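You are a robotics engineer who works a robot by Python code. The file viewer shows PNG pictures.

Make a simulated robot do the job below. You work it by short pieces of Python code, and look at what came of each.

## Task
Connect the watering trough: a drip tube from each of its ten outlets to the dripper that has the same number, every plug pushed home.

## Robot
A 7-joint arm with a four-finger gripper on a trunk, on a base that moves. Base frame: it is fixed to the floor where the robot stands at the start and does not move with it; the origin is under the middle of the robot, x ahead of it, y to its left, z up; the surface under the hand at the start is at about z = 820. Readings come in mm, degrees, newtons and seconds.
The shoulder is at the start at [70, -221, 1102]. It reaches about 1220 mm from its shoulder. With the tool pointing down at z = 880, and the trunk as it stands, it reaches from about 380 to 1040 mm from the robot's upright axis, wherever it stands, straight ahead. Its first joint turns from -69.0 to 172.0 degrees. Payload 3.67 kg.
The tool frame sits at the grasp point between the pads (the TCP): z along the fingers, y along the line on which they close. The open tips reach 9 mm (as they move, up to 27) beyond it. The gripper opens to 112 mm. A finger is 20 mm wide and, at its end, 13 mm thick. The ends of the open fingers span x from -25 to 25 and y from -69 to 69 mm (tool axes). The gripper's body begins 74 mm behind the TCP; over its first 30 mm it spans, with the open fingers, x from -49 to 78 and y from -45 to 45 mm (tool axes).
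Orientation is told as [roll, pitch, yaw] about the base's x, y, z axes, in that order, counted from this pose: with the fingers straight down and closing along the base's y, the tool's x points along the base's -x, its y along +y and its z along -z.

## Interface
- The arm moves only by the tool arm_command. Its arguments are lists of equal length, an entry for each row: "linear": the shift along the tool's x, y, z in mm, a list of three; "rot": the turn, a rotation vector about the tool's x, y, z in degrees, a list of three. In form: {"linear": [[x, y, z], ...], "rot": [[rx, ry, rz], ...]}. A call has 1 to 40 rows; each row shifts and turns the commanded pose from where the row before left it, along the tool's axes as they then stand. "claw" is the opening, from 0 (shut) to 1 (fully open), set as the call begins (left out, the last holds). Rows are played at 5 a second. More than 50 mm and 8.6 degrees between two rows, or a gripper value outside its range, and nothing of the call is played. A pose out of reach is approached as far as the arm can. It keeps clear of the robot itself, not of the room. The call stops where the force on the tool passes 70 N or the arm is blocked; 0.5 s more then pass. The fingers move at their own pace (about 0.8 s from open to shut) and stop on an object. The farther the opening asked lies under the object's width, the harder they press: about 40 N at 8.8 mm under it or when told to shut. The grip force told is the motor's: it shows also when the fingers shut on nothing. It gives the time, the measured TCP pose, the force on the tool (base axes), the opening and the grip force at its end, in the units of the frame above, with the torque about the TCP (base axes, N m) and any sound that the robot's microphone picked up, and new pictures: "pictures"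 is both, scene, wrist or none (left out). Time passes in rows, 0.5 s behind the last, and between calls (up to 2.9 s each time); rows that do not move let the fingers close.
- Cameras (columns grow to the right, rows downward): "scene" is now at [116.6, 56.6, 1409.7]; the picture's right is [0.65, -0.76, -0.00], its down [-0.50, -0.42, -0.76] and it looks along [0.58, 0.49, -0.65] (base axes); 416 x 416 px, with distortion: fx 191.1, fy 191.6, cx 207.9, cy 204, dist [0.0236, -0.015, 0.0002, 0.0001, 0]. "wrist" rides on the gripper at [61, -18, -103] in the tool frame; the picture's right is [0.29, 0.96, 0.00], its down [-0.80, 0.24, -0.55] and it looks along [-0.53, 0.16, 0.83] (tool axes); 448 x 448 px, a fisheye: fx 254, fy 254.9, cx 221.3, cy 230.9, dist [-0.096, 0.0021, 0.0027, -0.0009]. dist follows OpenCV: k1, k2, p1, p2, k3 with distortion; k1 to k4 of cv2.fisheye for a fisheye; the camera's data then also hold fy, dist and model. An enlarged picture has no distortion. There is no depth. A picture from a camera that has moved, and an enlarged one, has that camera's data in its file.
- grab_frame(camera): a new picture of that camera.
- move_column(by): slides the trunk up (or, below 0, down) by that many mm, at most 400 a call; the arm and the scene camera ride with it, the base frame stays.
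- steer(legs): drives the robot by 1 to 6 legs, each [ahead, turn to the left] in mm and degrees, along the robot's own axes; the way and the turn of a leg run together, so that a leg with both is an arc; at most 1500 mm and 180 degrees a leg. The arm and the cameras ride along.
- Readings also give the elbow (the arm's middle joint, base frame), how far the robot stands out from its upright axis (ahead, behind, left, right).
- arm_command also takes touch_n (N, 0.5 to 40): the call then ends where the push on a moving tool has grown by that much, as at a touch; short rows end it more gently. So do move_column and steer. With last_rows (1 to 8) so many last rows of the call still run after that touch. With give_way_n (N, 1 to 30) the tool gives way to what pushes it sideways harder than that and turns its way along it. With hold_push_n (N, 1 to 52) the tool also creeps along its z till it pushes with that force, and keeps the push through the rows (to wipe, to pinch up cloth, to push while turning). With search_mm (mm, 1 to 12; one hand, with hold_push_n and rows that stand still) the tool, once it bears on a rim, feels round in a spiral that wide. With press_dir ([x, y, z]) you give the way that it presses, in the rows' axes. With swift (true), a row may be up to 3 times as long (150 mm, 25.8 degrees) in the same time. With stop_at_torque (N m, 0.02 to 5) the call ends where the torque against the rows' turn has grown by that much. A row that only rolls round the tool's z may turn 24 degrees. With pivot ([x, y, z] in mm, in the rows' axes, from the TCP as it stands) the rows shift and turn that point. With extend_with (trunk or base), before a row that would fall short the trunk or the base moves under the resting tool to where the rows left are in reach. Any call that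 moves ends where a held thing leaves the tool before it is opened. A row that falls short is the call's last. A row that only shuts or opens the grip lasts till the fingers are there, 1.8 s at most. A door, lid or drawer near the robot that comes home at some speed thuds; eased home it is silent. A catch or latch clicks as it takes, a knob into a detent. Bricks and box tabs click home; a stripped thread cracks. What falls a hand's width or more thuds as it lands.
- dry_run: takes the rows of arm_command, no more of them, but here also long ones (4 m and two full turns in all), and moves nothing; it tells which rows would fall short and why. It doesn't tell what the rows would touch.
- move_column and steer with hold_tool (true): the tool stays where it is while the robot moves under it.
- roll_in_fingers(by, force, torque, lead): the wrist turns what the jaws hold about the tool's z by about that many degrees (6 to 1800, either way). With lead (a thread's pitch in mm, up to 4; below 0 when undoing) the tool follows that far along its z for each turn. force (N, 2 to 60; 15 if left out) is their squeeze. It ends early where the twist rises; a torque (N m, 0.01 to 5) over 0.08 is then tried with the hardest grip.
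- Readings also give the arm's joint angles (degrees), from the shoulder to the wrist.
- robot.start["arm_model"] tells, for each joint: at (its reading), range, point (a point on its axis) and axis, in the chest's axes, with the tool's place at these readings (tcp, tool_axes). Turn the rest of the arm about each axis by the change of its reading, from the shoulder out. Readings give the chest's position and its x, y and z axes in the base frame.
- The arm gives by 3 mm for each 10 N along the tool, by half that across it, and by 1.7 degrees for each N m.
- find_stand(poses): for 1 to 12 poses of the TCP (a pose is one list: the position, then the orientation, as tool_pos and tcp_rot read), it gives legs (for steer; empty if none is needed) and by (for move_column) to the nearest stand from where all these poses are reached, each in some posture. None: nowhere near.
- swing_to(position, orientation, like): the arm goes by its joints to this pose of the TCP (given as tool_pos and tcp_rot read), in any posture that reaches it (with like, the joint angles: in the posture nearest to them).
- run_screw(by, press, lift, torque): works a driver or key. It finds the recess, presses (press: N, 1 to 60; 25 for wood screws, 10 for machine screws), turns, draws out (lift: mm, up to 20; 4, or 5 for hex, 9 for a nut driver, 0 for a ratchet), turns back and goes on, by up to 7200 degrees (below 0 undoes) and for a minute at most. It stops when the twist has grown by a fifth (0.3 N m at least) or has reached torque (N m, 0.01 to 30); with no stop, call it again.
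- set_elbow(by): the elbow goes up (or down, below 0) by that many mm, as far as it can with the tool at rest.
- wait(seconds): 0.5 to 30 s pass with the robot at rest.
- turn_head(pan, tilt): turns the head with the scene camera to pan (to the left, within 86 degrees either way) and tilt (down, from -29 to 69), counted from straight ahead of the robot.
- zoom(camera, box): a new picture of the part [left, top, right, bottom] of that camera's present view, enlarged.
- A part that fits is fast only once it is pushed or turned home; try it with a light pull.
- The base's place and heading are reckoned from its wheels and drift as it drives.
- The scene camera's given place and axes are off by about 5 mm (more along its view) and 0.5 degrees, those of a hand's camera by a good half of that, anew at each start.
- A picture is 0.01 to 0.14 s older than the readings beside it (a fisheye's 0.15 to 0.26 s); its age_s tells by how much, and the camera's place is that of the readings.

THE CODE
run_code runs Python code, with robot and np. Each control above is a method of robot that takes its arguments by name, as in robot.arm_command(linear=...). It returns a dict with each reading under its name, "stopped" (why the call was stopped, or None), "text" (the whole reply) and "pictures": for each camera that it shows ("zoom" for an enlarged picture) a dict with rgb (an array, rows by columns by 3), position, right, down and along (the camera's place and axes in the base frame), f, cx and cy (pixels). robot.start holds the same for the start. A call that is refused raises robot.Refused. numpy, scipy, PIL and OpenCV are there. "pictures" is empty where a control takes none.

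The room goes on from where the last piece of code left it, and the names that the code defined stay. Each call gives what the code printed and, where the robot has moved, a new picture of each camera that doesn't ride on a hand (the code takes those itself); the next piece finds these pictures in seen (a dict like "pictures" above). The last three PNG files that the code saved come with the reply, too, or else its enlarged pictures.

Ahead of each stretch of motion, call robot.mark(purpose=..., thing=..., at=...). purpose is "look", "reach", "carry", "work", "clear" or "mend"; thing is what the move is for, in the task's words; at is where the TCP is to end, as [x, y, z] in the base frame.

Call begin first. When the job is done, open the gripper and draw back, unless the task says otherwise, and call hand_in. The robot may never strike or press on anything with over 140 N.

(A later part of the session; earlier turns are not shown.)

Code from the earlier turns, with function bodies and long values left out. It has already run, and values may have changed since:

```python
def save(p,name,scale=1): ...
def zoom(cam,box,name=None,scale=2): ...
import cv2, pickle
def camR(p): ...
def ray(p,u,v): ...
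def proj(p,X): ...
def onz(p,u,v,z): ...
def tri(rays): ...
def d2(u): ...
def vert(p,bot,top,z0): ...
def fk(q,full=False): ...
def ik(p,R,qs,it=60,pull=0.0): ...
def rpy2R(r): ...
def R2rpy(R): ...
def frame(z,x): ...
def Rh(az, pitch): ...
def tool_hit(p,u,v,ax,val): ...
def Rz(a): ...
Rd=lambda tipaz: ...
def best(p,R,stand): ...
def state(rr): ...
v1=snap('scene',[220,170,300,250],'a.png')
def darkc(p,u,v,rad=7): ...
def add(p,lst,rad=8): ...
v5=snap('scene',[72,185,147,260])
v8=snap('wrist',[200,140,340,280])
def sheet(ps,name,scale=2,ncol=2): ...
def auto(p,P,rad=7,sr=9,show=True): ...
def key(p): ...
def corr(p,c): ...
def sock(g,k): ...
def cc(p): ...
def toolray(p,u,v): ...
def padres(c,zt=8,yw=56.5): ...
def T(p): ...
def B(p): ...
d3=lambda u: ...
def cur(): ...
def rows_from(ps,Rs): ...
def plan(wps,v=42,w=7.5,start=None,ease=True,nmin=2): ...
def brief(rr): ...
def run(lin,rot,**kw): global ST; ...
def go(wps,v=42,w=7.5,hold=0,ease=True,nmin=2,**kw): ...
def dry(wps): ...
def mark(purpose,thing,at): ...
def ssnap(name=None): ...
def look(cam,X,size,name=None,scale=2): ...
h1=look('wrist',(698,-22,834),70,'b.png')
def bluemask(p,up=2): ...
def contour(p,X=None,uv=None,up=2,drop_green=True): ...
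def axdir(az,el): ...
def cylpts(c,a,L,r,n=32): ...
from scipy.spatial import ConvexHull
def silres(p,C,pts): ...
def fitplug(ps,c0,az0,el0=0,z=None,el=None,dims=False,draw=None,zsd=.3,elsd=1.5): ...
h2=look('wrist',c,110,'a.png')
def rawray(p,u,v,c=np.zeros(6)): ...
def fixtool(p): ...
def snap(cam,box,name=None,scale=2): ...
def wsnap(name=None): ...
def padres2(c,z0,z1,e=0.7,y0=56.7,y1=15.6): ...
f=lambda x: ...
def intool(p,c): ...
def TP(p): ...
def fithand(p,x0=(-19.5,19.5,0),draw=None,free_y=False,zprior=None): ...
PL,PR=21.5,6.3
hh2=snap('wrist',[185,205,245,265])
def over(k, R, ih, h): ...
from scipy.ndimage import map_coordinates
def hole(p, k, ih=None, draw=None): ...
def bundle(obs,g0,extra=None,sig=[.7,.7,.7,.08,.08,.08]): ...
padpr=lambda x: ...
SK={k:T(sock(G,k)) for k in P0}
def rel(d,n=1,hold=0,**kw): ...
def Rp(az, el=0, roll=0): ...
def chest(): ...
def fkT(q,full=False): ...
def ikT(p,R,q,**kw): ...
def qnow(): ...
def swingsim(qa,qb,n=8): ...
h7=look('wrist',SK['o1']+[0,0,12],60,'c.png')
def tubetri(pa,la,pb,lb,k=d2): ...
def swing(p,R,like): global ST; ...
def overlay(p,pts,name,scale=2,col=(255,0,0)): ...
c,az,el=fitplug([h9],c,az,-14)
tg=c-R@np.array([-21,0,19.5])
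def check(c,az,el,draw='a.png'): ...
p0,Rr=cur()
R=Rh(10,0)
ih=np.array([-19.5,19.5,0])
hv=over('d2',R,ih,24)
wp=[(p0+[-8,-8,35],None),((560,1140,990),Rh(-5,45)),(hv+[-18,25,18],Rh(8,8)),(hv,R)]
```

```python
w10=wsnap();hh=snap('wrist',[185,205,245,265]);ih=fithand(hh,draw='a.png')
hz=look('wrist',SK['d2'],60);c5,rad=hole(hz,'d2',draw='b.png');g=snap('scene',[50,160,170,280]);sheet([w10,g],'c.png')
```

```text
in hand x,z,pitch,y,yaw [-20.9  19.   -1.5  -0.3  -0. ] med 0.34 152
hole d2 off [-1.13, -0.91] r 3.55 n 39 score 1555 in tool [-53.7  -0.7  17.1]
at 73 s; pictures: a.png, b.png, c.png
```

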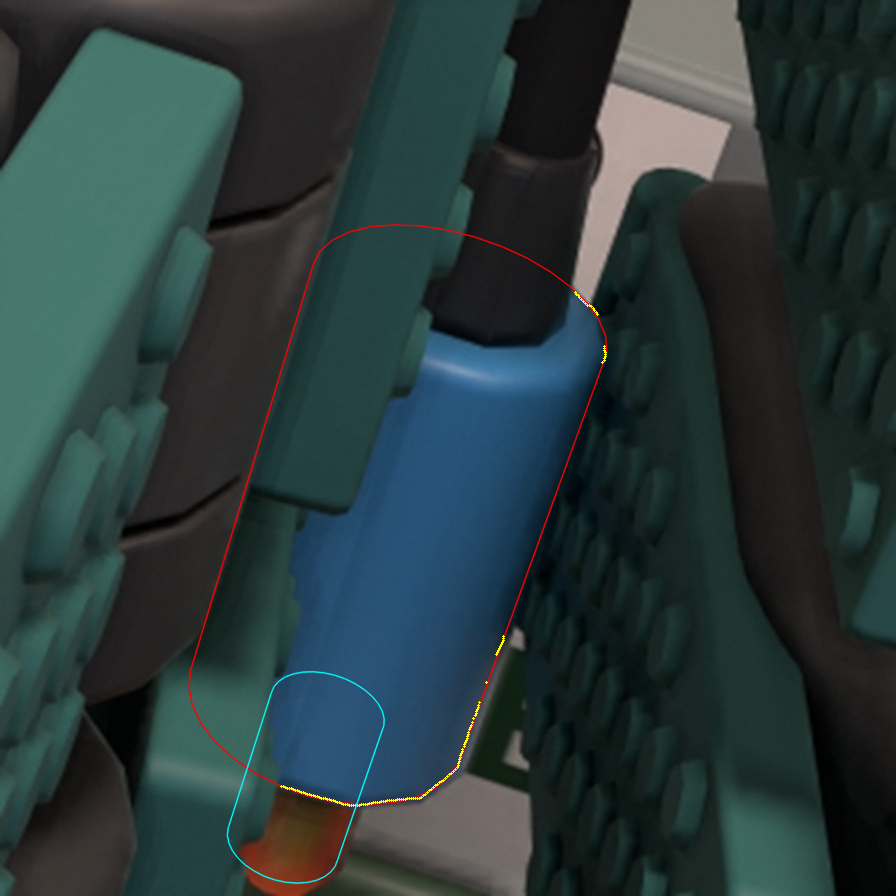

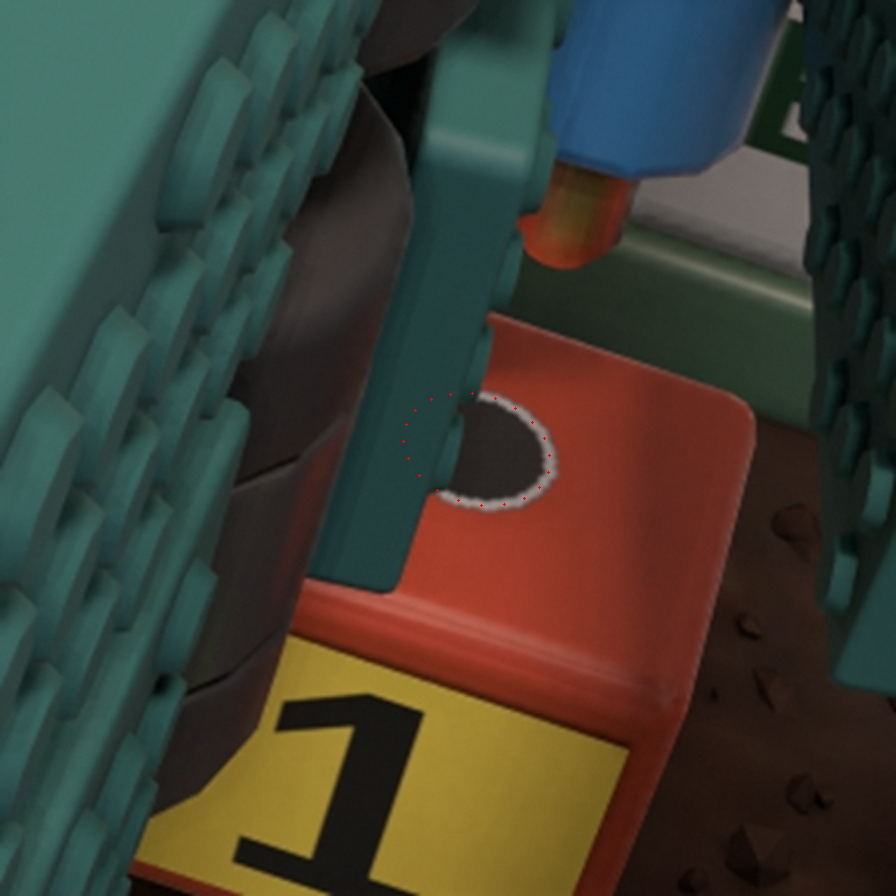

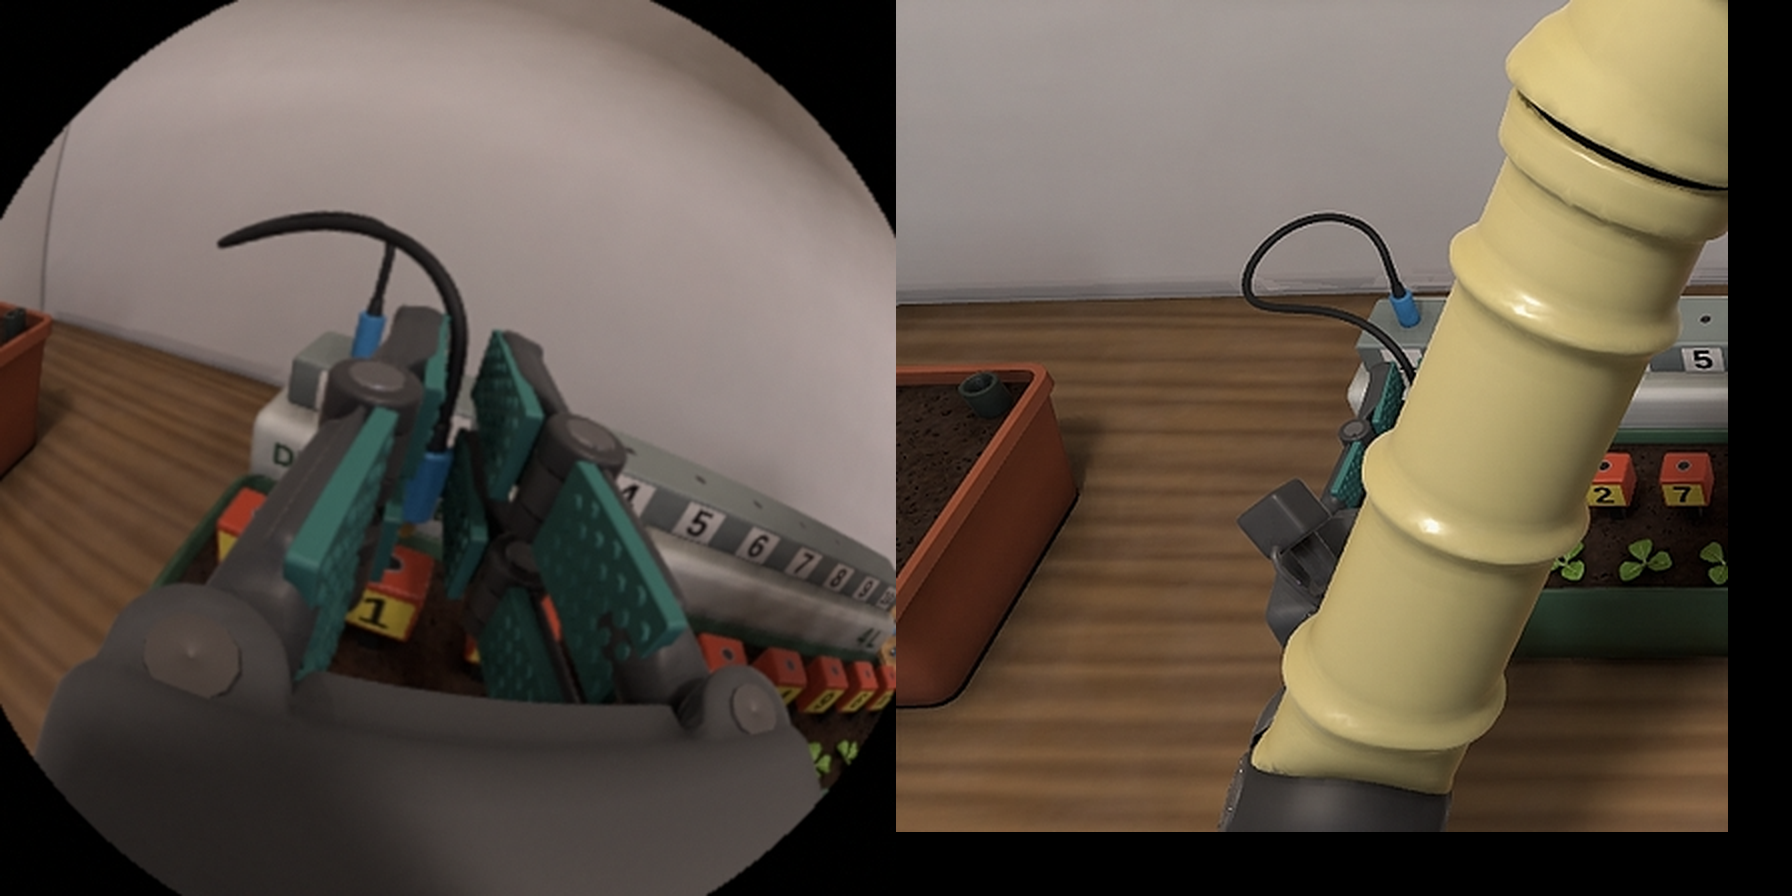

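```python
def insert(h,ih,k,thing,push=18,gap=1.5):
    a=np.array([-np.cos(np.radians(ih[2])),0,np.sin(np.radians(ih[2]))]);tip=np.array([ih[0],0,ih[1]])+a*(PL/2+8.7)
    dn=cur()[1].T@np.array([0,0,-1.]);d=h-dn*gap-tip;print('move',d)
    mark('work',thing,cur()[0]+cur()[1]@(d+dn*(gap+9)))
    lat=d-dn*(d@dn);v=dn*(d@dn)
    run([(lat*.7+v*.3).tolist(),(lat*.3+v*.4).tolist(),(v*.3).tolist()],[[0,0,0]]*3)
    run([[0,0,0]]*3,[[0,0,0]]*3,hold_push_n=push,search_mm=2.5,press_dir=dn.tolist())
    print('shoulder over socket',(cur()[0]+cur()[1]@(tip-a*8.7)-SK[k]))
insert(intool(hz,c5),ih,'d2','drip tube 1 plug into dripper 1')
h8=snap('wrist',[175,215,245,285],'a.png')
```

```text
move [-11.8  -0.7  -1.3]
t=73.4 pos=[ 579.9 1003.1  967.4] z=[0.99, 0.17, -0.0] F=[ 0.2 -0.7 -0.4] w=12.9 gf=39.4 q=[111, -14, 44, 113, 27, 106, 148] stop=None
    ["joints allow a turn about the tool's z of: [120.0, -40.0]"]
t=77.5 pos=[ 576.8 1003.8  956.5] z=[0.99, 0.16, 0.06] F=[-2.7 -0.4  3. ] w=12.9 gf=39.8 q=[109, -16, 42, 111, 25, 110, 149] stop=stopped in row 3: it sank and bears again, or is held from two sides; the commanded pose is now the measured one
    ['mean force: [0.21, -1.01, 7.31]', "joints allow a turn about the tool's z of: [110.0, -330.0]", 'the tool went since the first touch: [-1.9, -0.4, -7.9]', 'heard: snap', 'stopped in row 3: it sank and bears again, or is held from two sides; the commanded pose is now the measured one']
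shoulder over socket [-2.9 -0.   0.5]
at 77 s; pictures: scene, a.png
```

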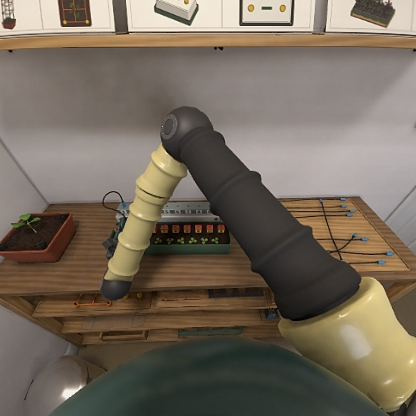

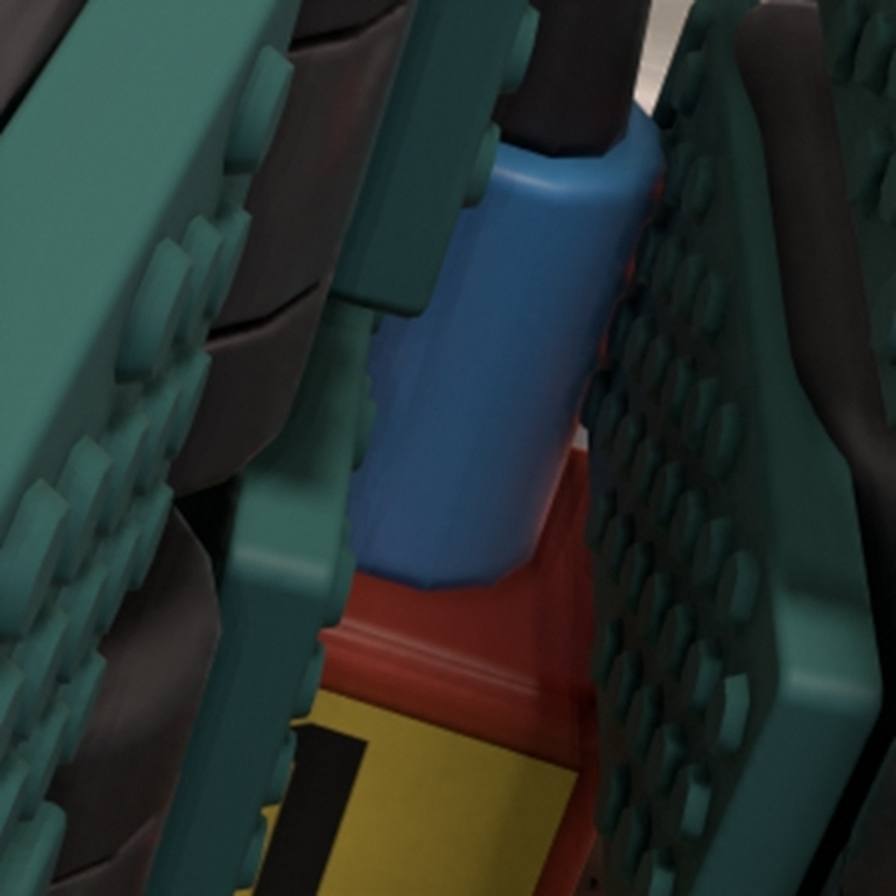

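```python
mark('work','check drip tube 1 plug in dripper 1',cur()[0]+[0,0,1])
rel([3,0,0],3,touch_n=4)
p0,Rr=cur();ret=(p0+[-50,-25,60],Rh(25,12))
mark('clear','drip tube 1 plug in dripper 1',ret[0])
lin,rot=rows_from(*plan([(p0-Rr[:,2]*20+[0,0,6],Rh(11,0)),ret],v=28))
run([[0,0,0]]*2+lin,[[0,0,0]]*2+rot,claw=0.24)
```

```text
t=78.4 pos=[ 576.8 1003.8  956.6] z=[0.99, 0.16, 0.06] F=[-1.4  0.1  0.4] w=12.9 gf=39.8 q=[108, -15, 42, 111, 25, 110, 148] stop=stopped in row 2: the force on the tool changed by as much as was asked; the commanded pose now lies on the row's line, as far along as the tool got
    ["joints allow a turn about the tool's z of: [110.0, -330.0]", "stopped in row 2: the force on the tool changed by as much as was asked; the commanded pose now lies on the row's line, as far along as the tool got"]
t=80.7 pos=[ 528.   977.9 1016. ] z=[0.89, 0.41, -0.21] F=[0.2 0.3 0. ] w=26.6 gf=0.1 q=[119, -5, 48, 128, 22, 91, 144] stop=None
    ["joints allow a turn about the tool's z of: [140.0, -40.0]"]
at 81 s; pictures: scene
```

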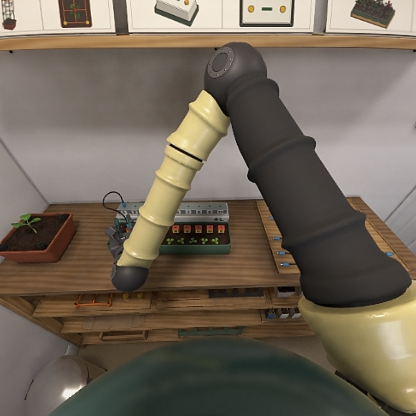

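```python
w10=wsnap('a.png');g=snap('scene',[70,165,170,265],'b.png');hz=look('wrist',SK['d2']+[0,0,10],60);fitplug([hz],SK['d2']+[0,0,11],0,-89,draw='c.png');print(SK['d2'])
```

```text
plug [ 603.  1006.2  934.4] az,el [ 62.  -90.7]  off [ 0. -0.] med [0.67]
[ 600.1 1007.   925.5]
at 81 s; pictures: a.png, b.png, c.png
```

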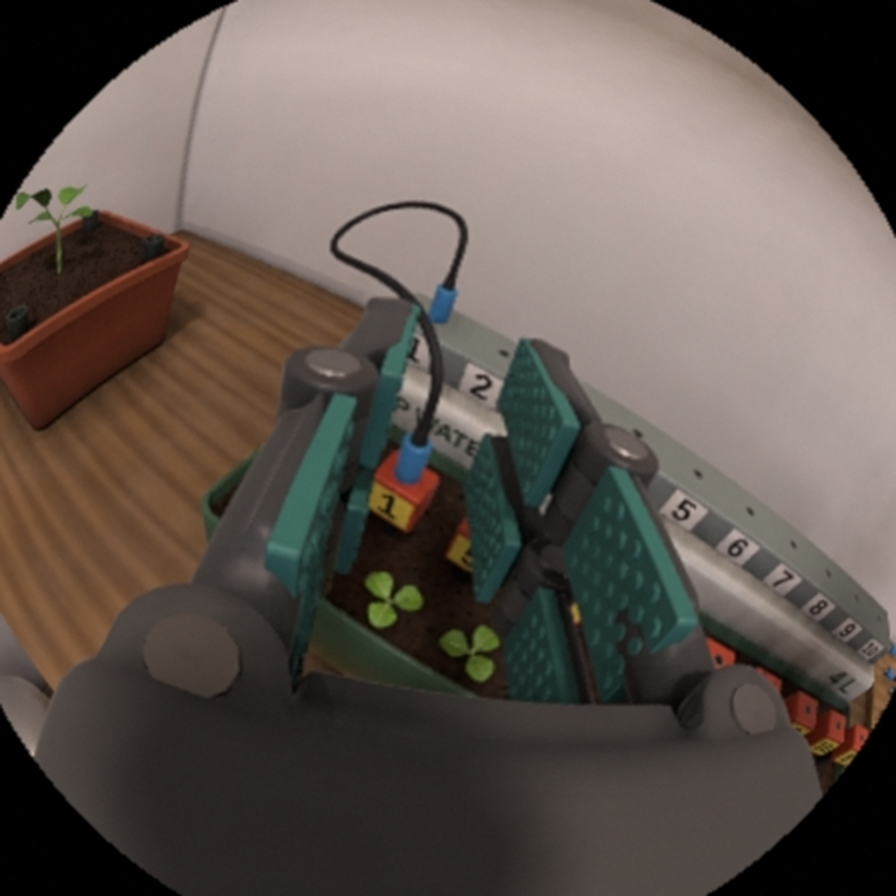

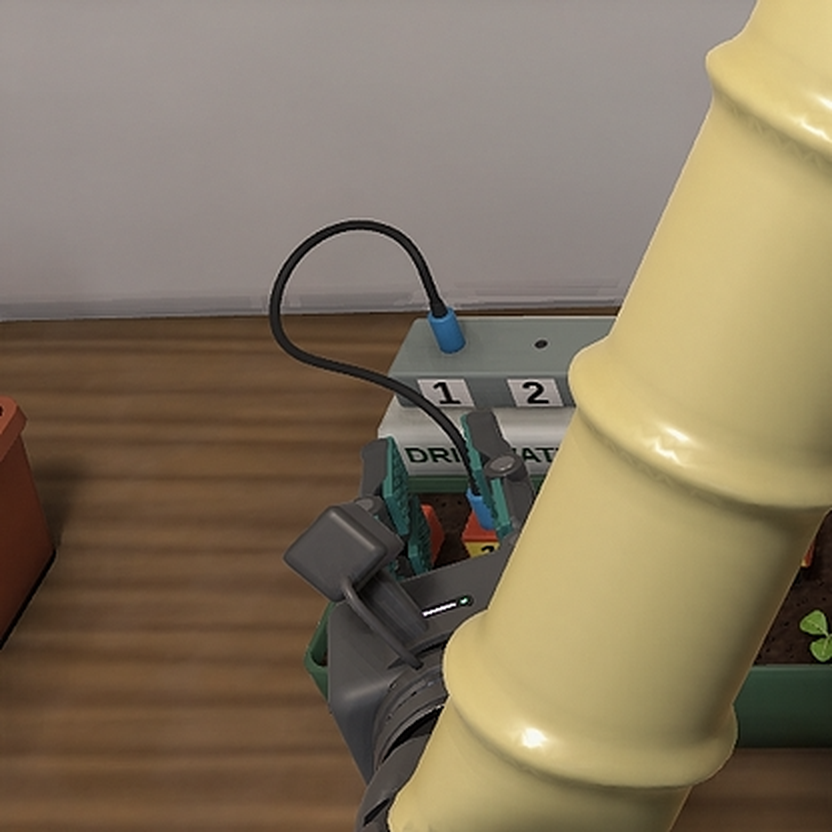

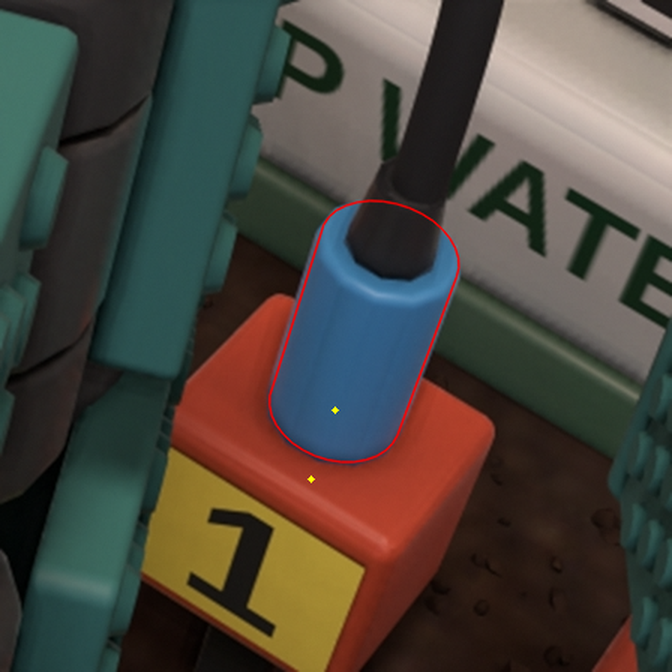

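```python
o1old=SK['o1']-[-0.4,1.5,0]
for k,(u,v) in {'mani front':(1300-896,470),'mani back':(1300-896,622),'mani front2':(1597-896,566),'mani back2':(1532-896,669)}.items(): print(k,T(onz(cc(v8),d2(u),d2(v),945.6))-o1old)
X,e=tri([ray(cc(v8),d2(1615-896),d2(497)),ray(cc(v5),d2(70),d2(508)),ray(cc(v1),d2(221),d2(190))]);print('tank front-left',T(X)-o1old,e)
X,e=tri([ray(cc(v8),d2(1485-896),d2(694)),ray(cc(h7),d2(745),d2(283))]);print('tank back-left',T(X)-o1old,e)
def board_target(c,az,el=0,roll=0,x=-21):
    R=Rp(az,el,roll);return c-R@np.array([x,0,20.]),R
cF=np.array([748.5,-1,835.]);tg,R=board_target(cF,-88);hv=tg+[0,0,45]
qb,e=ikT(hv,R,[130,40,-20,75,-5,-40,60],pull=.05);print(qb,e);swingsim(qnow(),qb,10)
```

```text
mani front [-24.1 -78.3  -0. ]
mani back [ 27.5 -54.6  -0. ]
mani front2 [-22.2  26.3  -0. ]
mani back2 [20.6 27.4 -0. ]
tank front-left [-33.2  38.2 -33.1] [1.1915458803287289, 1.6305589746038969, 1.5018600496265762]
tank back-left [39.9 21.5 -8.7] [1.3615134999223737, 1.3615134999222827]
[131.2  37.2 -29.   78.6   1.4 -43.1  53. ] 0.0009600657282111566
0.00 [ 527.8  977.3 1015.5] tip [ 551.6  988.5 1009.7] z [0.89, 0.41, -0.21] wrist [ 331.7  885.4 1062.3] elbow [ 508.7  641.7 1437.9]
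0.10 [617.2 943.  983.7] tip [640.8 953.2 975.6] z [0.87, 0.38, -0.3] wrist [ 423.5  858.7 1050.6] elbow [ 517.4  601.1 1446.3]
0.20 [702.3 887.8 956.7] tip [725.3 896.9 946. ] z [0.85, 0.34, -0.4] wrist [ 513.2  812.7 1044.2] elbow [ 523.1  559.3 1453.5]
0.30 [778.  812.5 934.2] tip [800.1 820.3 920.9] z [0.82, 0.29, -0.49] wrist [ 596.2  748.1 1043.1] elbow [ 525.6  516.5 1459.3]
0.40 [839.3 719.2 915.9] tip [860.1 725.6 899.9] z [0.77, 0.24, -0.59] wrist [ 668.3  666.9 1046.7] elbow [ 524.9  473.2 1463.4]
0.50 [881.8 611.1 901.6] tip [900.8 615.9 883. ] z [0.7, 0.18, -0.69] wrist [ 726.1  571.9 1054.2] elbow [ 521.   429.7 1465.8]
0.60 [902.4 492.5 891.3] tip [918.9 495.6 870.1] z [0.61, 0.12, -0.78] wrist [ 767.   466.5 1064.7] elbow [ 514.   386.3 1466.3]
0.70 [898.8 368.4 885.2] tip [912.2 370.  861.8] z [0.49, 0.06, -0.87] wrist [ 789.6  354.7 1077.4] elbow [ 503.9  343.6 1464.8]
0.80 [870.7 244.5 884. ] tip [880.1 245.  858.7] z [0.35, 0.02, -0.94] wrist [ 793.3  240.4 1091.5] elbow [ 490.9  301.8 1461.1]
0.90 [819.3 126.6 888.6] tip [824.2 126.4 862.1] z [0.18, -0.01, -0.98] wrist [ 778.8  127.6 1106.4] elbow [ 475.3  261.4 1455.3]
1.00 [747.8  19.9 900. ] tip [747.8  19.9 873. ] z [0.0, -0.0, -1.0] wrist [ 747.8   19.9 1121.5] elbow [ 457.1  222.7 1447.3]
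at 81 s; pictures: none, as the robot has not moved
```

```python
def follow(wps,q=None,start=None,pull=.05,v=40,verbose=True):
    ps,Rs=plan(wps,v=v,start=start);q=qnow() if q is None else q;out=[]
    for p,R in zip(ps[1:],Rs[1:]):
        q,e=ikT(p,R,q,it=6,pull=pull);out.append(np.r_[q,e])
    out=np.array(out)
    if verbose: print(out[np.unique(np.linspace(0,len(out)-1,8).astype(int))].round(0))
    return q
mid=(np.array([680,260,1040.]),Rh(15,28))
wp=[((520,800,1060),Rh(25,14)),mid]
qm=follow(wp,pull=0);swingsim(qm,qb,6);dry(wp)
```

```text
[[120.  -3.  48. 130.  22.  91. 144.   0.]
 [124.   3.  45. 139.  19.  92. 145.   0.]
 [130.  14.  36. 144.  11.  90. 146.  77.]
 [138.  27.  20. 144.  -0.  81. 145. 174.]
 [152.  39.  -1. 144. -13.  66. 143. 170.]
 [165.  45. -19. 144. -23.  50. 145.  60.]
 [170.  47. -31. 137. -34.  37. 154.  21.]
 [170.  46. -34. 129. -46.  31. 166.  11.]]
0.00 [ 678.   259.5 1033.3] tip [ 700.9  265.7 1020.4] z [0.85, 0.23, -0.48] wrist [ 490.3  209.2 1139.6] elbow [ 239.9  114.2 1539.7]
0.17 [696.9 183.6 982.5] tip [716.7 185.9 964.3] z [0.73, 0.08, -0.67] wrist [ 534.1  164.8 1131.5] elbow [ 277.4  131.9 1537.5]
0.33 [705.6 117.8 946.6] tip [721.4 117.1 924.7] z [0.58, -0.03, -0.81] wrist [ 576.6  123.4 1126.5] elbow [ 315.3  149.9 1530. ]
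0.50 [710.8  66.9 923.7] tip [722.   64.5 899.2] z [0.42, -0.09, -0.9] wrist [ 618.6   86.8 1124.1] elbow [ 352.9  168.1 1517.3]
0.67 [717.6  33.5 910.4] tip [724.5  30.7 884.5] z [0.26, -0.1, -0.96] wrist [ 661.1   56.6 1123.3] elbow [ 389.6  186.4 1499.1]
0.83 [729.5  18.1 903.5] tip [732.6  16.2 876.7] z [0.11, -0.07, -0.99] wrist [ 704.1   34.  1122.9] elbow [ 424.5  204.7 1475.8]
1.00 [747.8  19.9 900. ] tip [747.8  19.9 873. ] z [0.0, -0.0, -1.0] wrist [ 747.8   19.9 1121.5] elbow [ 457.1  222.7 1447.3]
would fall short: row 1, 2 (row 1: joint 4 at its end (1 is at the shoulder); short by 36.0 mm and 0.0 degrees; another posture of the arm reaches the last pose; with extend_with the robot looks for a place from which the rows are in reach)
at 81 s; pictures: scene
```

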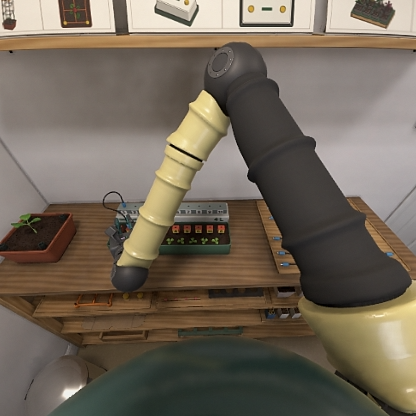

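```python
for mid in ((np.array([580,420,1080.]),Rh(60,80)),(np.array([560,300,1080.]),Rh(70,85))):
    qm,e=ikT(*mid,[150,35,0,120,10,-50,50],pull=.03);print(qm,e);swingsim(qnow(),qm,8)
```

```text
[159.9   2.8 -23.9 127.9  28.9 -32.6  84.1] 0.00037159515201698267
0.00 [ 527.8  977.3 1015.5] tip [ 551.6  988.5 1009.7] z [0.89, 0.41, -0.21] wrist [ 331.7  885.4 1062.3] elbow [ 508.7  641.7 1437.9]
0.12 [573.8 930.2 976.9] tip [596.5 940.9 966.9] z [0.84, 0.39, -0.37] wrist [ 387.5  842.8 1058.7] elbow [ 492.9  625.4 1475.2]
0.25 [615.8 864.3 951.7] tip [637.  873.1 937.5] z [0.79, 0.32, -0.53] wrist [ 441.4  792.6 1067.9] elbow [ 473.5  607.8 1511.3]
0.38 [648. 785. 942.] tip [667.3 791.1 924.1] z [0.71, 0.22, -0.66] wrist [ 490.   735.5 1089.1] elbow [ 450.7  588.9 1546. ]
0.50 [666.  699.3 947.8] tip [682.5 702.6 926.7] z [0.61, 0.12, -0.78] wrist [ 530.   672.4 1120.6] elbow [ 424.3  569.  1578.8]
0.62 [667.1 614.4 967.2] tip [680.3 615.6 943.7] z [0.49, 0.04, -0.87] wrist [ 558.8  604.6 1160.2] elbow [ 394.4  548.1 1609.1]
0.75 [651.4 536.9 997.4] tip [660.8 537.3 972.1] z [0.35, 0.02, -0.94] wrist [ 574.2  533.3 1205. ] elbow [ 361.1  526.4 1636.6]
0.88 [ 621.1  471.3 1035.7] tip [ 626.8  472.7 1009.3] z [0.21, 0.05, -0.98] wrist [ 575.1  460.1 1252. ] elbow [ 324.7  504.2 1660.9]
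1.00 [ 580.  420. 1080.] tip [ 582.4  424.  1053.4] z [0.09, 0.15, -0.98] wrist [ 560.8  386.6 1298.1] elbow [ 285.3  481.6 1681.3]
[159.2   6.9 -35.1 124.9  19.7 -36.   70.5] 0.0010767186773640133
0.00 [ 527.8  977.3 1015.5] tip [ 551.6  988.5 1009.7] z [0.89, 0.41, -0.21] wrist [ 331.7  885.4 1062.3] elbow [ 508.7  641.7 1437.9]
0.12 [585.6 921.8 974. ] tip [608.4 932.3 964.1] z [0.85, 0.39, -0.36] wrist [ 398.2  835.6 1054.7] elbow [ 495.1  620.4 1474.3]
0.25 [637.7 843.6 947.7] tip [659.3 852.  933.7] z [0.8, 0.31, -0.52] wrist [ 461.2  775.  1062.6] elbow [ 477.9  597.5 1509.8]
0.38 [676.8 748.5 938.7] tip [696.4 753.8 920.9] z [0.73, 0.2, -0.66] wrist [ 516.1  704.8 1084.7] elbow [ 456.8  573.2 1544. ]
0.50 [696.7 644.4 946.3] tip [713.5 646.6 925.3] z [0.62, 0.08, -0.78] wrist [ 558.6  626.7 1118.5] elbow [ 431.8  547.7 1576.2]
0.62 [693.6 540.1 967.8] tip [706.8 539.8 944.3] z [0.49, -0.01, -0.87] wrist [ 585.3  542.9 1161. ] elbow [ 402.9  521.3 1606. ]
0.75 [667.5 444.  999.6] tip [676.5 442.6 974.1] z [0.33, -0.05, -0.94] wrist [ 593.9  455.6 1208.1] elbow [ 370.3  494.2 1632.8]
0.88 [ 621.2  362.7 1037.9] tip [ 625.8  362.1 1011.3] z [0.17, -0.02, -0.98] wrist [ 583.2  367.7 1256. ] elbow [ 334.3  466.7 1656. ]
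1.00 [ 560.  300. 1080.] tip [ 560.8  302.2 1053.1] z [0.03, 0.08, -1.0] wrist [ 553.4  281.8 1300.6] elbow [ 295.2  439.2 1675.2]
at 81 s; pictures: none, as the robot has not moved
```

```python
wp=[((600,860,1090),Rh(35,30)),((680,500,1080),Rh(20,50)),((725,150,1000),Rh(60,80)),(hv,R)]
follow(wp,pull=0);dry(wp)
wp2=[((570,900,1100),Rh(35,22)),((660,620,1150),Rh(30,35))]
qm=follow(wp2,pull=0);dry(wp2)
mid=(np.array([640,170,1000.]),Rh(80,90));qn,e=ikT(*mid,qb,pull=.03);print(qn,e);swingsim(qm,qn,8)
```

```text
[[122.  -2.  48. 129.  22.  87. 142.   0.]
 [134.  16.  44. 134.  24.  57. 131.   0.]
 [144.  29.  29. 136.  30.  39. 121.   0.]
 [157.  34.   9. 134.  38.  24. 110.   0.]
 [161.  25. -15. 124.  38.  -6.  97.   0.]
 [153.  24. -29. 108.  24. -31.  87.   0.]
 [142.  31. -32.  90.   9. -43.  73.   0.]
 [132.  38. -28.  79.  -2. -43.  55.   0.]]
every row is in reach
[[122.  -2.  48. 130.  22.  87. 142.   0.]
 [126.   4.  48. 132.  21.  79. 140.   0.]
 [134.  16.  45. 136.  20.  62. 134.   0.]
 [137.  20.  43. 137.  21.  57. 131.   0.]
 [144.  28.  36. 138.  24.  47. 126.   0.]
 [147.  31.  32. 138.  25.  43. 123.   0.]
 [155.  37.  22. 137.  27.  33. 117.   0.]
 [159.  39.  16. 136.  28.  28. 113.   0.]]
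every row is in reach
[145.9  18.1 -37.6 108.2  13.8 -35.2  60.1] 0.000647085433976389
0.00 [ 660.  620. 1150.] tip [ 679.2  631.1 1134.5] z [0.71, 0.41, -0.57] wrist [ 502.9  529.2 1277. ] elbow [ 313.7  205.5 1578.9]
0.12 [ 679.1  583.2 1102.1] tip [ 696.4  593.6 1084.2] z [0.64, 0.38, -0.66] wrist [ 536.8  498.4 1249.1] elbow [ 326.   223.7 1583.6]
0.25 [ 691.6  537.8 1058.7] tip [ 706.9  547.2 1038.6] z [0.57, 0.35, -0.75] wrist [ 565.7  460.8 1223.9] elbow [ 337.9  242.2 1587.3]
0.38 [ 697.4  484.8 1022. ] tip [710.5 493.  999.9] z [0.49, 0.3, -0.82] wrist [ 589.5  417.5 1203.4] elbow [ 349.4  260.9 1590.2]
0.50 [696.7 425.7 994.1] tip [707.4 432.5 970.3] z [0.4, 0.25, -0.88] wrist [ 608.1  369.8 1189.3] elbow [ 360.5  280.  1592.3]
0.62 [689.8 362.4 976.7] tip [698.1 367.6 951.5] z [0.31, 0.19, -0.93] wrist [ 621.9  319.3 1183.1] elbow [ 371.2  299.3 1593.6]
0.75 [677.5 297.  971.3] tip [683.1 300.5 945.1] z [0.21, 0.13, -0.97] wrist [ 631.4  267.8 1186. ] elbow [ 381.3  319.  1594.2]
0.88 [660.5 232.  978.9] tip [663.4 233.7 952.1] z [0.11, 0.07, -0.99] wrist [ 637.2  217.3 1198.7] elbow [ 391.   339.1 1594. ]
1.00 [ 640.  170. 1000.] tip [640. 170. 973.] z [0.0, -0.0, -1.0] wrist [ 640.1  169.9 1221.5] elbow [ 400.1  359.6 1593.2]
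at 81 s; pictures: scene
```

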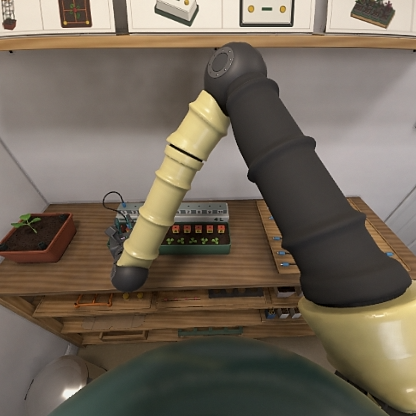

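```python
mark('reach','drip tube 2, outlet plug',tg)
hv=tg+[0,0,35];wp[-1]=(hv,R);go(wp,v=44)
```

```text
t=87.0 pos=[747.4  17.8 887.4] z=[0.0, 0.0, -1.0] F=[ 0.3  0.1 -0.2] w=26.6 gf=0.1 q=[132, 40, -26, 79, -4, -42, 57] stop=None
    ["joints allow a turn about the tool's z of: [150.0, -260.0]"]
at 87 s; pictures: scene
```

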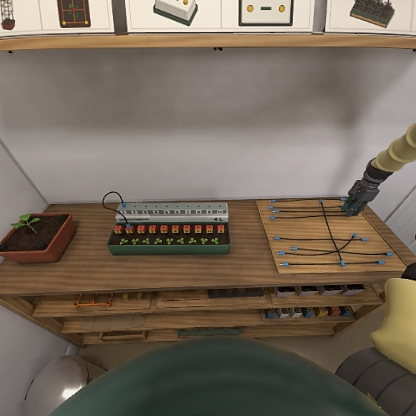

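```python
_contour=contour
def contour(p,X=None,uv=None,up=2,drop_green=True):
    C=_contour(p,X,uv,up,drop_green)
    if C is None or len(C)<10: return C
    # move each point to the strongest colour edge along the outward normal
    H=ConvexHull(C).equations;a=cv2.GaussianBlur(p['rgb'].astype(np.float32),(0,0),.7);D=C@H[:,:2].T+H[:,2];out=[]
    wgt=np.exp((D-D.max(1,keepdims=True))/.5);N=wgt@H[:,:2];N/=np.linalg.norm(N,axis=1)[:,None]
    ts=np.arange(-1.5,4.6,.25)
    for c_,n in zip(C,N):
        pts=c_+np.outer(ts,n);v=np.stack([map_coordinates(a[...,k],[pts[:,1],pts[:,0]],order=1,mode='nearest') for k in range(3)],1)
        br=(v[:,2]-v[:,0])/(v[:,2]+v[:,0]+10);lo=br[-3:].mean()
        if lo<-.12:   # on wood: the plug ends where the hue has come a good way toward the wood's
            j=np.argmax(br<lo*.55);out.append(pts[j]-n*.25)
        else: out.append(c_+n*.5)
    return np.array(out)
w11=wsnap('b.png');h=look('wrist',cF,64);c,az,el=fitplug([h],cF,-88,0,draw='a.png');c,az,el=fitplug([h],cF,-88,0,z=835.3,dims=True,el=0)
for hh_,X,a in ((h1,(698,-20,835),-88),(h2,(698,-20,835),-88)): fitplug([hh_],X,a,0,z=835.1,dims=True,el=0)
print(TP(h)[0])
```

```text
plug [754.7   3.7 836.4] az,el [-87.5  -7.2]  off [-0.  0.] med [0.26]
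plug [754.9   3.1 835.3] az,el [-88.2  -3.3] ('dims', [21.15, 6.36]) off [0. 0.] med [0.15]
plug [700.9 -17.6 835.1] az,el [-88.5  -1.2] ('dims', [21.39, 6.55]) off [0. 0.] med [0.14]
plug [700.4 -19.2 835.1] az,el [-89.5   1.6] ('dims', [21.3, 6.4]) off [-0.  0.] med [0.33]
[748.1  18.  886.8]
at 87 s; pictures: b.png, a.png
```

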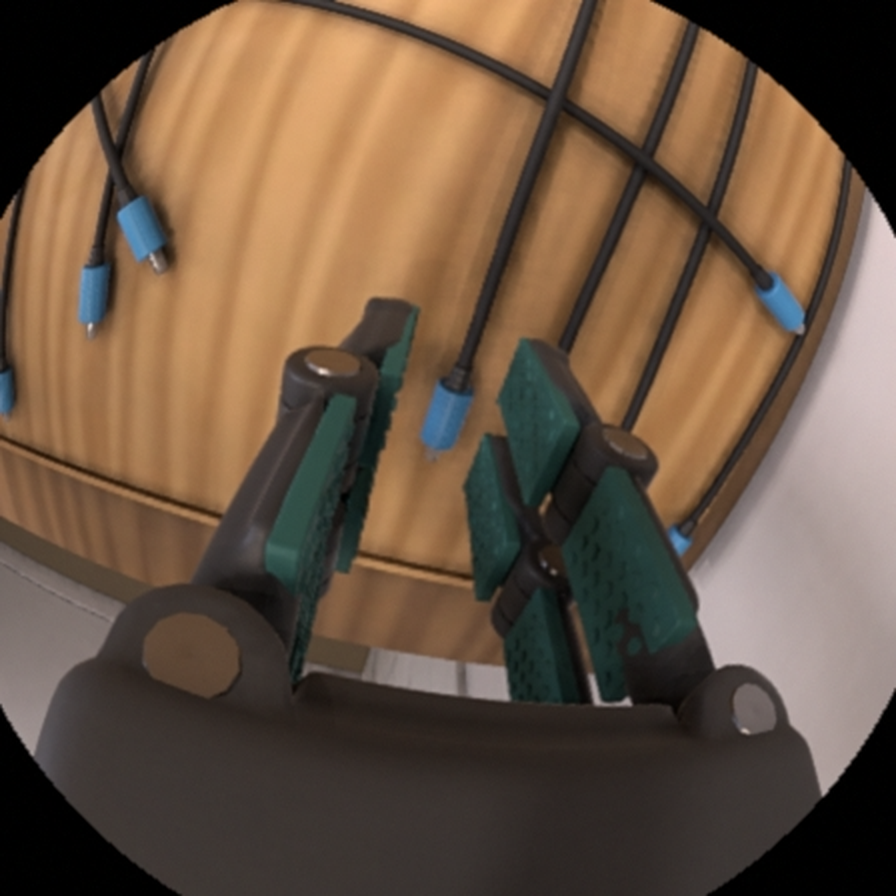

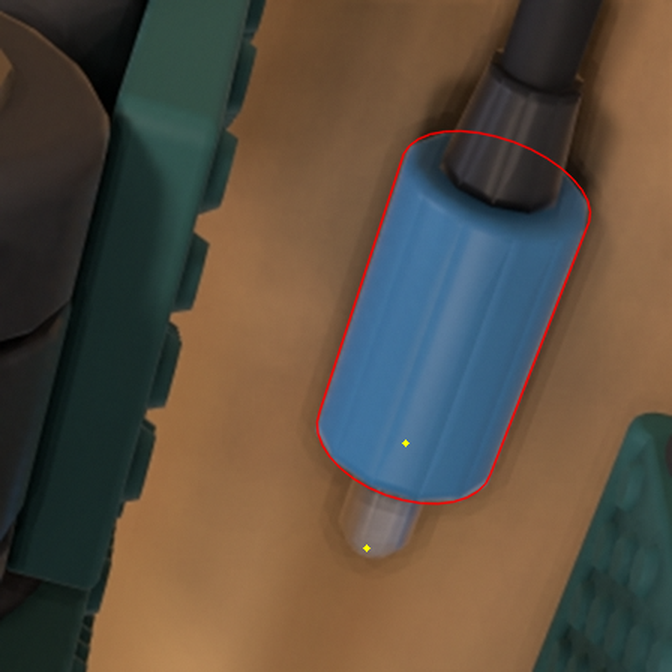

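```python
PL,PR=21.3,6.43
fithand(hh2);fithand(hh)
def descend(c,az,el,roll,thing,x=-21,claw=0.2,pre=5,z=20.):
    R=Rp(az,el,roll);tg=c-R@np.array([x,0,z]);mark('reach',thing,tg)
    p0=cur()[0];hgt=(tg-p0)@R[:,2]
    go([(tg-R[:,2]*max(hgt*.55,pre+4),R),(tg-R[:,2]*pre,R)],v=14,claw=claw)
    rel([0,0,pre+2],3,touch_n=2.5)
descend(c,az,1,0,'drip tube 2, outlet plug')
```

```text
in hand x,z,pitch,y,yaw [-16.7  17.8   1.   -0.7  -0.3] med 0.44 153
in hand x,z,pitch,y,yaw [-19.6  17.1  -0.1  -0.7   0.3] med 0.36 152
t=88.2 pos=[752.8  27.  862.4] z=[0.0, -0.02, -1.0] F=[ 0.3 -0.1 -0.2] w=22.5 gf=0.1 q=[128, 39, -25, 78, -4, -40, 57] stop=None
    ["joints allow a turn about the tool's z of: [150.0, -260.0]"]
t=89.5 pos=[752.7  27.6 854.9] z=[0.0, -0.02, -1.0] F=[0.2 0.5 0. ] w=22.5 gf=0.1 q=[128, 40, -24, 78, -4, -40, 57] stop=stopped in row 3: the force on the tool changed by as much as was asked; the commanded pose now lies on the row's line, as far along as the tool got
    ["joints allow a turn about the tool's z of: [150.0, -260.0]", "stopped in row 3: the force on the tool changed by as much as was asked; the commanded pose now lies on the row's line, as far along as the tool got"]
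at 89 s; pictures: scene
```

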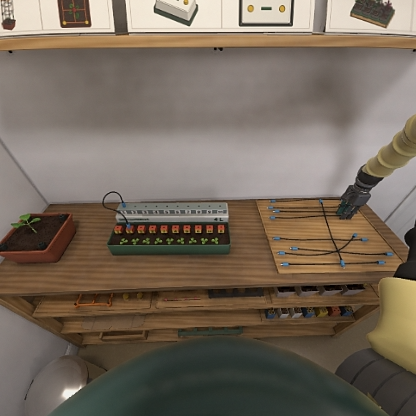

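```python
x=check(c,az,-2)
```

```text
plug [754.2   4.1 836.9] az,el [-87.7  -6. ]  off [-0. -0.] med [0.25]
in tool [-23.6  -1.3  19.6] pitch 6.9 yaw 0.2 tcp [754.7  28.1 856.2]
at 90 s; pictures: a.png
```

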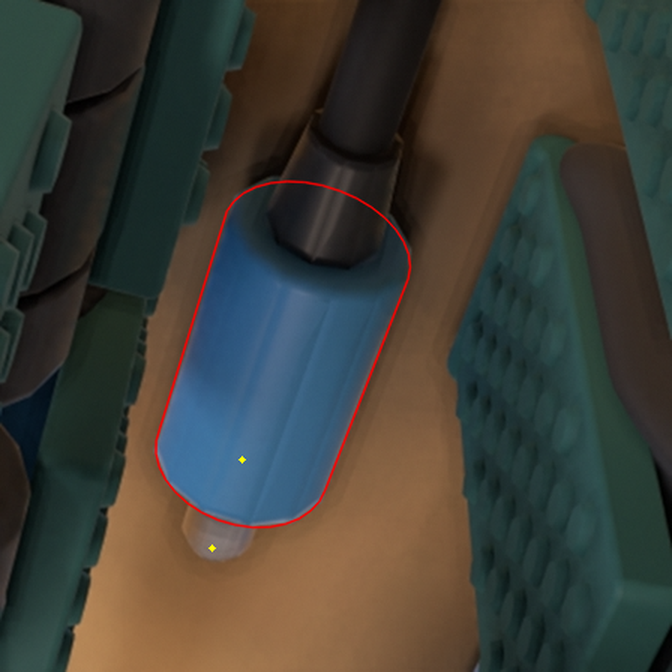

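```python
_fithand=fithand
def fithand(p,**kw):
    global PL,PR,contour
    sv=(PL,PR,contour);PL,PR,contour=21.5,6.3,_contour
    try: return _fithand(p,**kw)
    finally: PL,PR,contour=sv
def carry_wp(k,ih,p0,az=116,dy=38,h=24):
    R=Rh(az,ih[2]);hv=over(k,R,ih,h);Y=SK[k][1]
    return [(p0+[0,2,35],None),((p0[0]-20,p0[1]+60,1000),Rh(92,65)),((min(p0[0]-50,650),p0[1]+220,1150),Rh(98,28)),((540,min(Y-260,600),1185),Rh(108,6)),((522,Y+dy-100,1125),R),((527,Y+dy-76,1070),R),((600,Y+dy-68,1035),R),(hv+[-22,0,12],R),(hv,R)]
ih=np.array([-21,19.5,5]);wp=carry_wp('o2',ih,cur()[0]);qo=follow(wp,pull=0)
print(fkT(qo,True)[2][[3,5]])
nxt=[(wp[-1][0]+[0,-40,70],Rh(110,20)),((560,980,1040),Rh(60,70)),((500,1040,850),Rp(170,-10)),((500,1020,950),Rh(-5,60)),(over('d4',Rh(0,0),ih,20),Rh(0,0))]
follow(nxt,q=qo,start=wp[-1],pull=0)
dry(wp+nxt)
```

```text
[[130.  39. -26.  79.  -4. -41.  57.   0.]
 [150.  47. -24.  80.   4. -69.  53.   0.]
 [166.  51. -23.  93.  15. -82.  56.   0.]
 [168.  51. -15. 113.  24. -73.  56.   0.]
 [153.  50.   9. 123.  37. -60.  51.   0.]
 [134.  36.  32. 121.  52. -50.  42.   0.]
 [116.  21.  42. 110.  59. -46.  33.   0.]
 [106.  13.  38.  79.  51. -63.  46.   0.]]
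[[ 579.9  491.4 1320.6]
 [ 807.1  793.2 1022.1]]
[[110.  13.  37.  81.  51. -61.  47.   0.]
 [129.  10.  28.  96.  53. -40.  60.   0.]
 [148. -12.  22. 111.  63. -21.  88.   0.]
 [154. -23.  25. 111.  40. -18. 153.  94.]
 [149. -23.  21. 108.  49. -17. 172. 255.]
 [164. -23.  23. 114.  65. -16. 172. 378.]
 [137. -23.  44. 118.  70.  66. 159.  35.]
 [123. -23.  34. 119.  48. 101. 167.   4.]]
would fall short: row 11, 12, 13, 14 (row 11: the arm would meet the robot's body; short by 17.0 mm and 8.0 degrees; another posture of the arm reaches the last pose; with extend_with the robot looks for a place from which the rows are in reach)
at 90 s; pictures: scene
```

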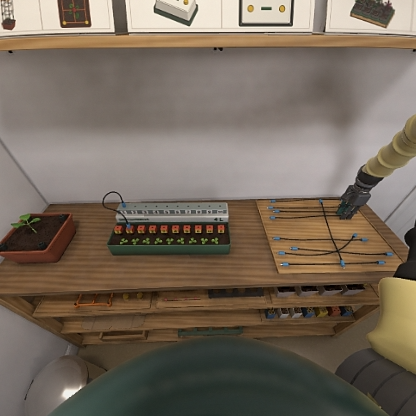

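```python
for mid in (Rh(72,28),Rh(62,30),Rh(55,25)):
    nxt=[(wp[-1][0]+[0,-30,70],Rh(105,14)),((610,990,1060),mid),((520,1030,960),Rh(10,75)),((500,1040,850),Rp(170,-10)),((500,1020,950),Rh(-5,60)),(over('d4',Rh(15,0),ih,20),Rh(15,0))]
    follow(nxt,q=qo,start=wp[-1],pull=0)
    dry(wp+nxt)
```

```text
[[109.  14.  37.  82.  52. -60.  47.   0.]
 [120.  22.  42. 104.  70. -23.  37.   0.]
 [ 89.  28.  89. 120.  47.  53.  62.   0.]
 [ 90.  15.  89. 113.  62.  81.  86.   0.]
 [ 86.   6.  88. 103.  72.  92. 105.   0.]
 [ 88.   3.  84. 107.  64.  98. 122.   0.]
 [ 98.   4.  68. 122.  35. 104. 129.   0.]
 [104.   5.  47. 125.   5. 110. 135.   0.]]
every row is in reach
[[109.  14.  37.  82.  52. -60.  47.   0.]
 [120.  22.  41. 103.  70. -24.  38.   0.]
 [143.  -7.  29. 120. 164. -29.  -4.   3.]
 [154. -23.  30. 114. 164.  -0.  43.  64.]
 [144. -23.  32. 104. 156.  23.  72.  89.]
 [143. -23.  39. 108. 115.  32. 122.  67.]
 [137. -23.  42. 122.  59.  65. 163.  13.]
 [125. -23.  28. 125.  31.  98. 172.   1.]]
every row is in reach
[[109.  14.  37.  82.  52. -60.  47.   0.]
 [118.  24.  44. 103.  73. -23.  34.   0.]
 [142.  -9.  28. 122. 164. -40.  -7.  41.]
 [156. -23.  28. 116. 164.  -5.  45.  96.]
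 [144. -23.  33. 104. 156.  23.  70.  83.]
 [142. -23.  39. 107. 117.  31. 120.  71.]
 [137. -23.  42. 121.  59.  65. 163.  13.]
 [125. -23.  28. 125.  31.  98. 172.   2.]]
every row is in reach
at 90 s; pictures: scene
```

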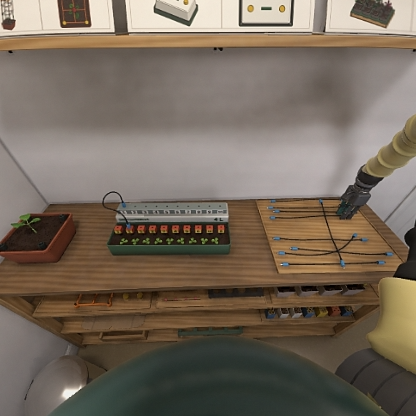

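```python
def close(x,xt=-21,lift=.3):
    d=np.array([x[0]-xt,x[1],-lift]);run([(d*.6).tolist(),(d*.4).tolist()]+[[0,0,0]]*2,[[0,0,0]]*4,claw=0.0)
close(x)
wp=carry_wp('o2',ih,cur()[0])
mark('carry','drip tube 2 to outlet 2',over('o2',wp[-1][1],ih,0))
go(wp[:5],v=42)
```

```text
t=90.5 pos=[752.8  25.3 857.2] z=[0.0, -0.02, -1.0] F=[0.4 0.1 0.4] w=13.0 gf=40.0 q=[128, 40, -25, 78, -4, -40, 57] stop=None
    ['mean force: [0.13, -0.03, 0.02]', "joints allow a turn about the tool's z of: [150.0, -260.0]"]
t=97.5 pos=[ 522.6  946.2 1123. ] z=[-0.44, 0.9, -0.09] F=[ 0.2  0.4 -0.8] w=13.0 gf=40.3 q=[129, 15, 31, 113, 69, -57, 31] stop=None
    ["joints allow a turn about the tool's z of: [140.0, -310.0]"]
at 98 s; pictures: scene
```

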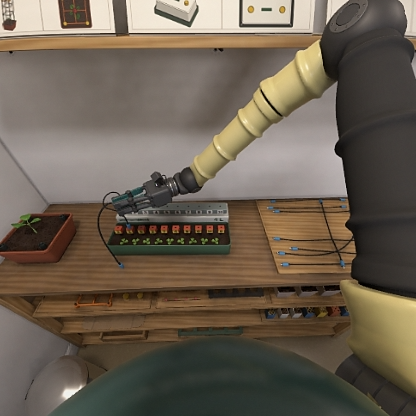

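```python
w=wsnap();g=snap('scene',[70,160,200,290]);sheet([w,g],'a.png');hh=snap('wrist',[185,205,245,265]);ih=fithand(hh,x0=(-21,19.5,4),draw='b.png')
def blobs(p,minarea=6):
    m,a=bluemask(p,2);n,lab,st,cen=cv2.connectedComponentsWithStats(m);return [((cen[i]+.5)/2-.5,st[i,4]/4) for i in range(1,n) if st[i,4]/4>minarea]
print(blobs(g),blobs(w))
```

```text
in hand x,z,pitch,y,yaw [-25.5  23.6   2.8   0.4   1.2] med 0.49 165
[(array([186.7, 211.2]), np.float64(147.0)), (array([150.6, 344.7]), np.float64(152.5))] [(array([207.9, 256.8]), np.float64(77.75)), (array([169., 323.]), np.float64(27.0))]
at 99 s; pictures: a.png, b.png
```

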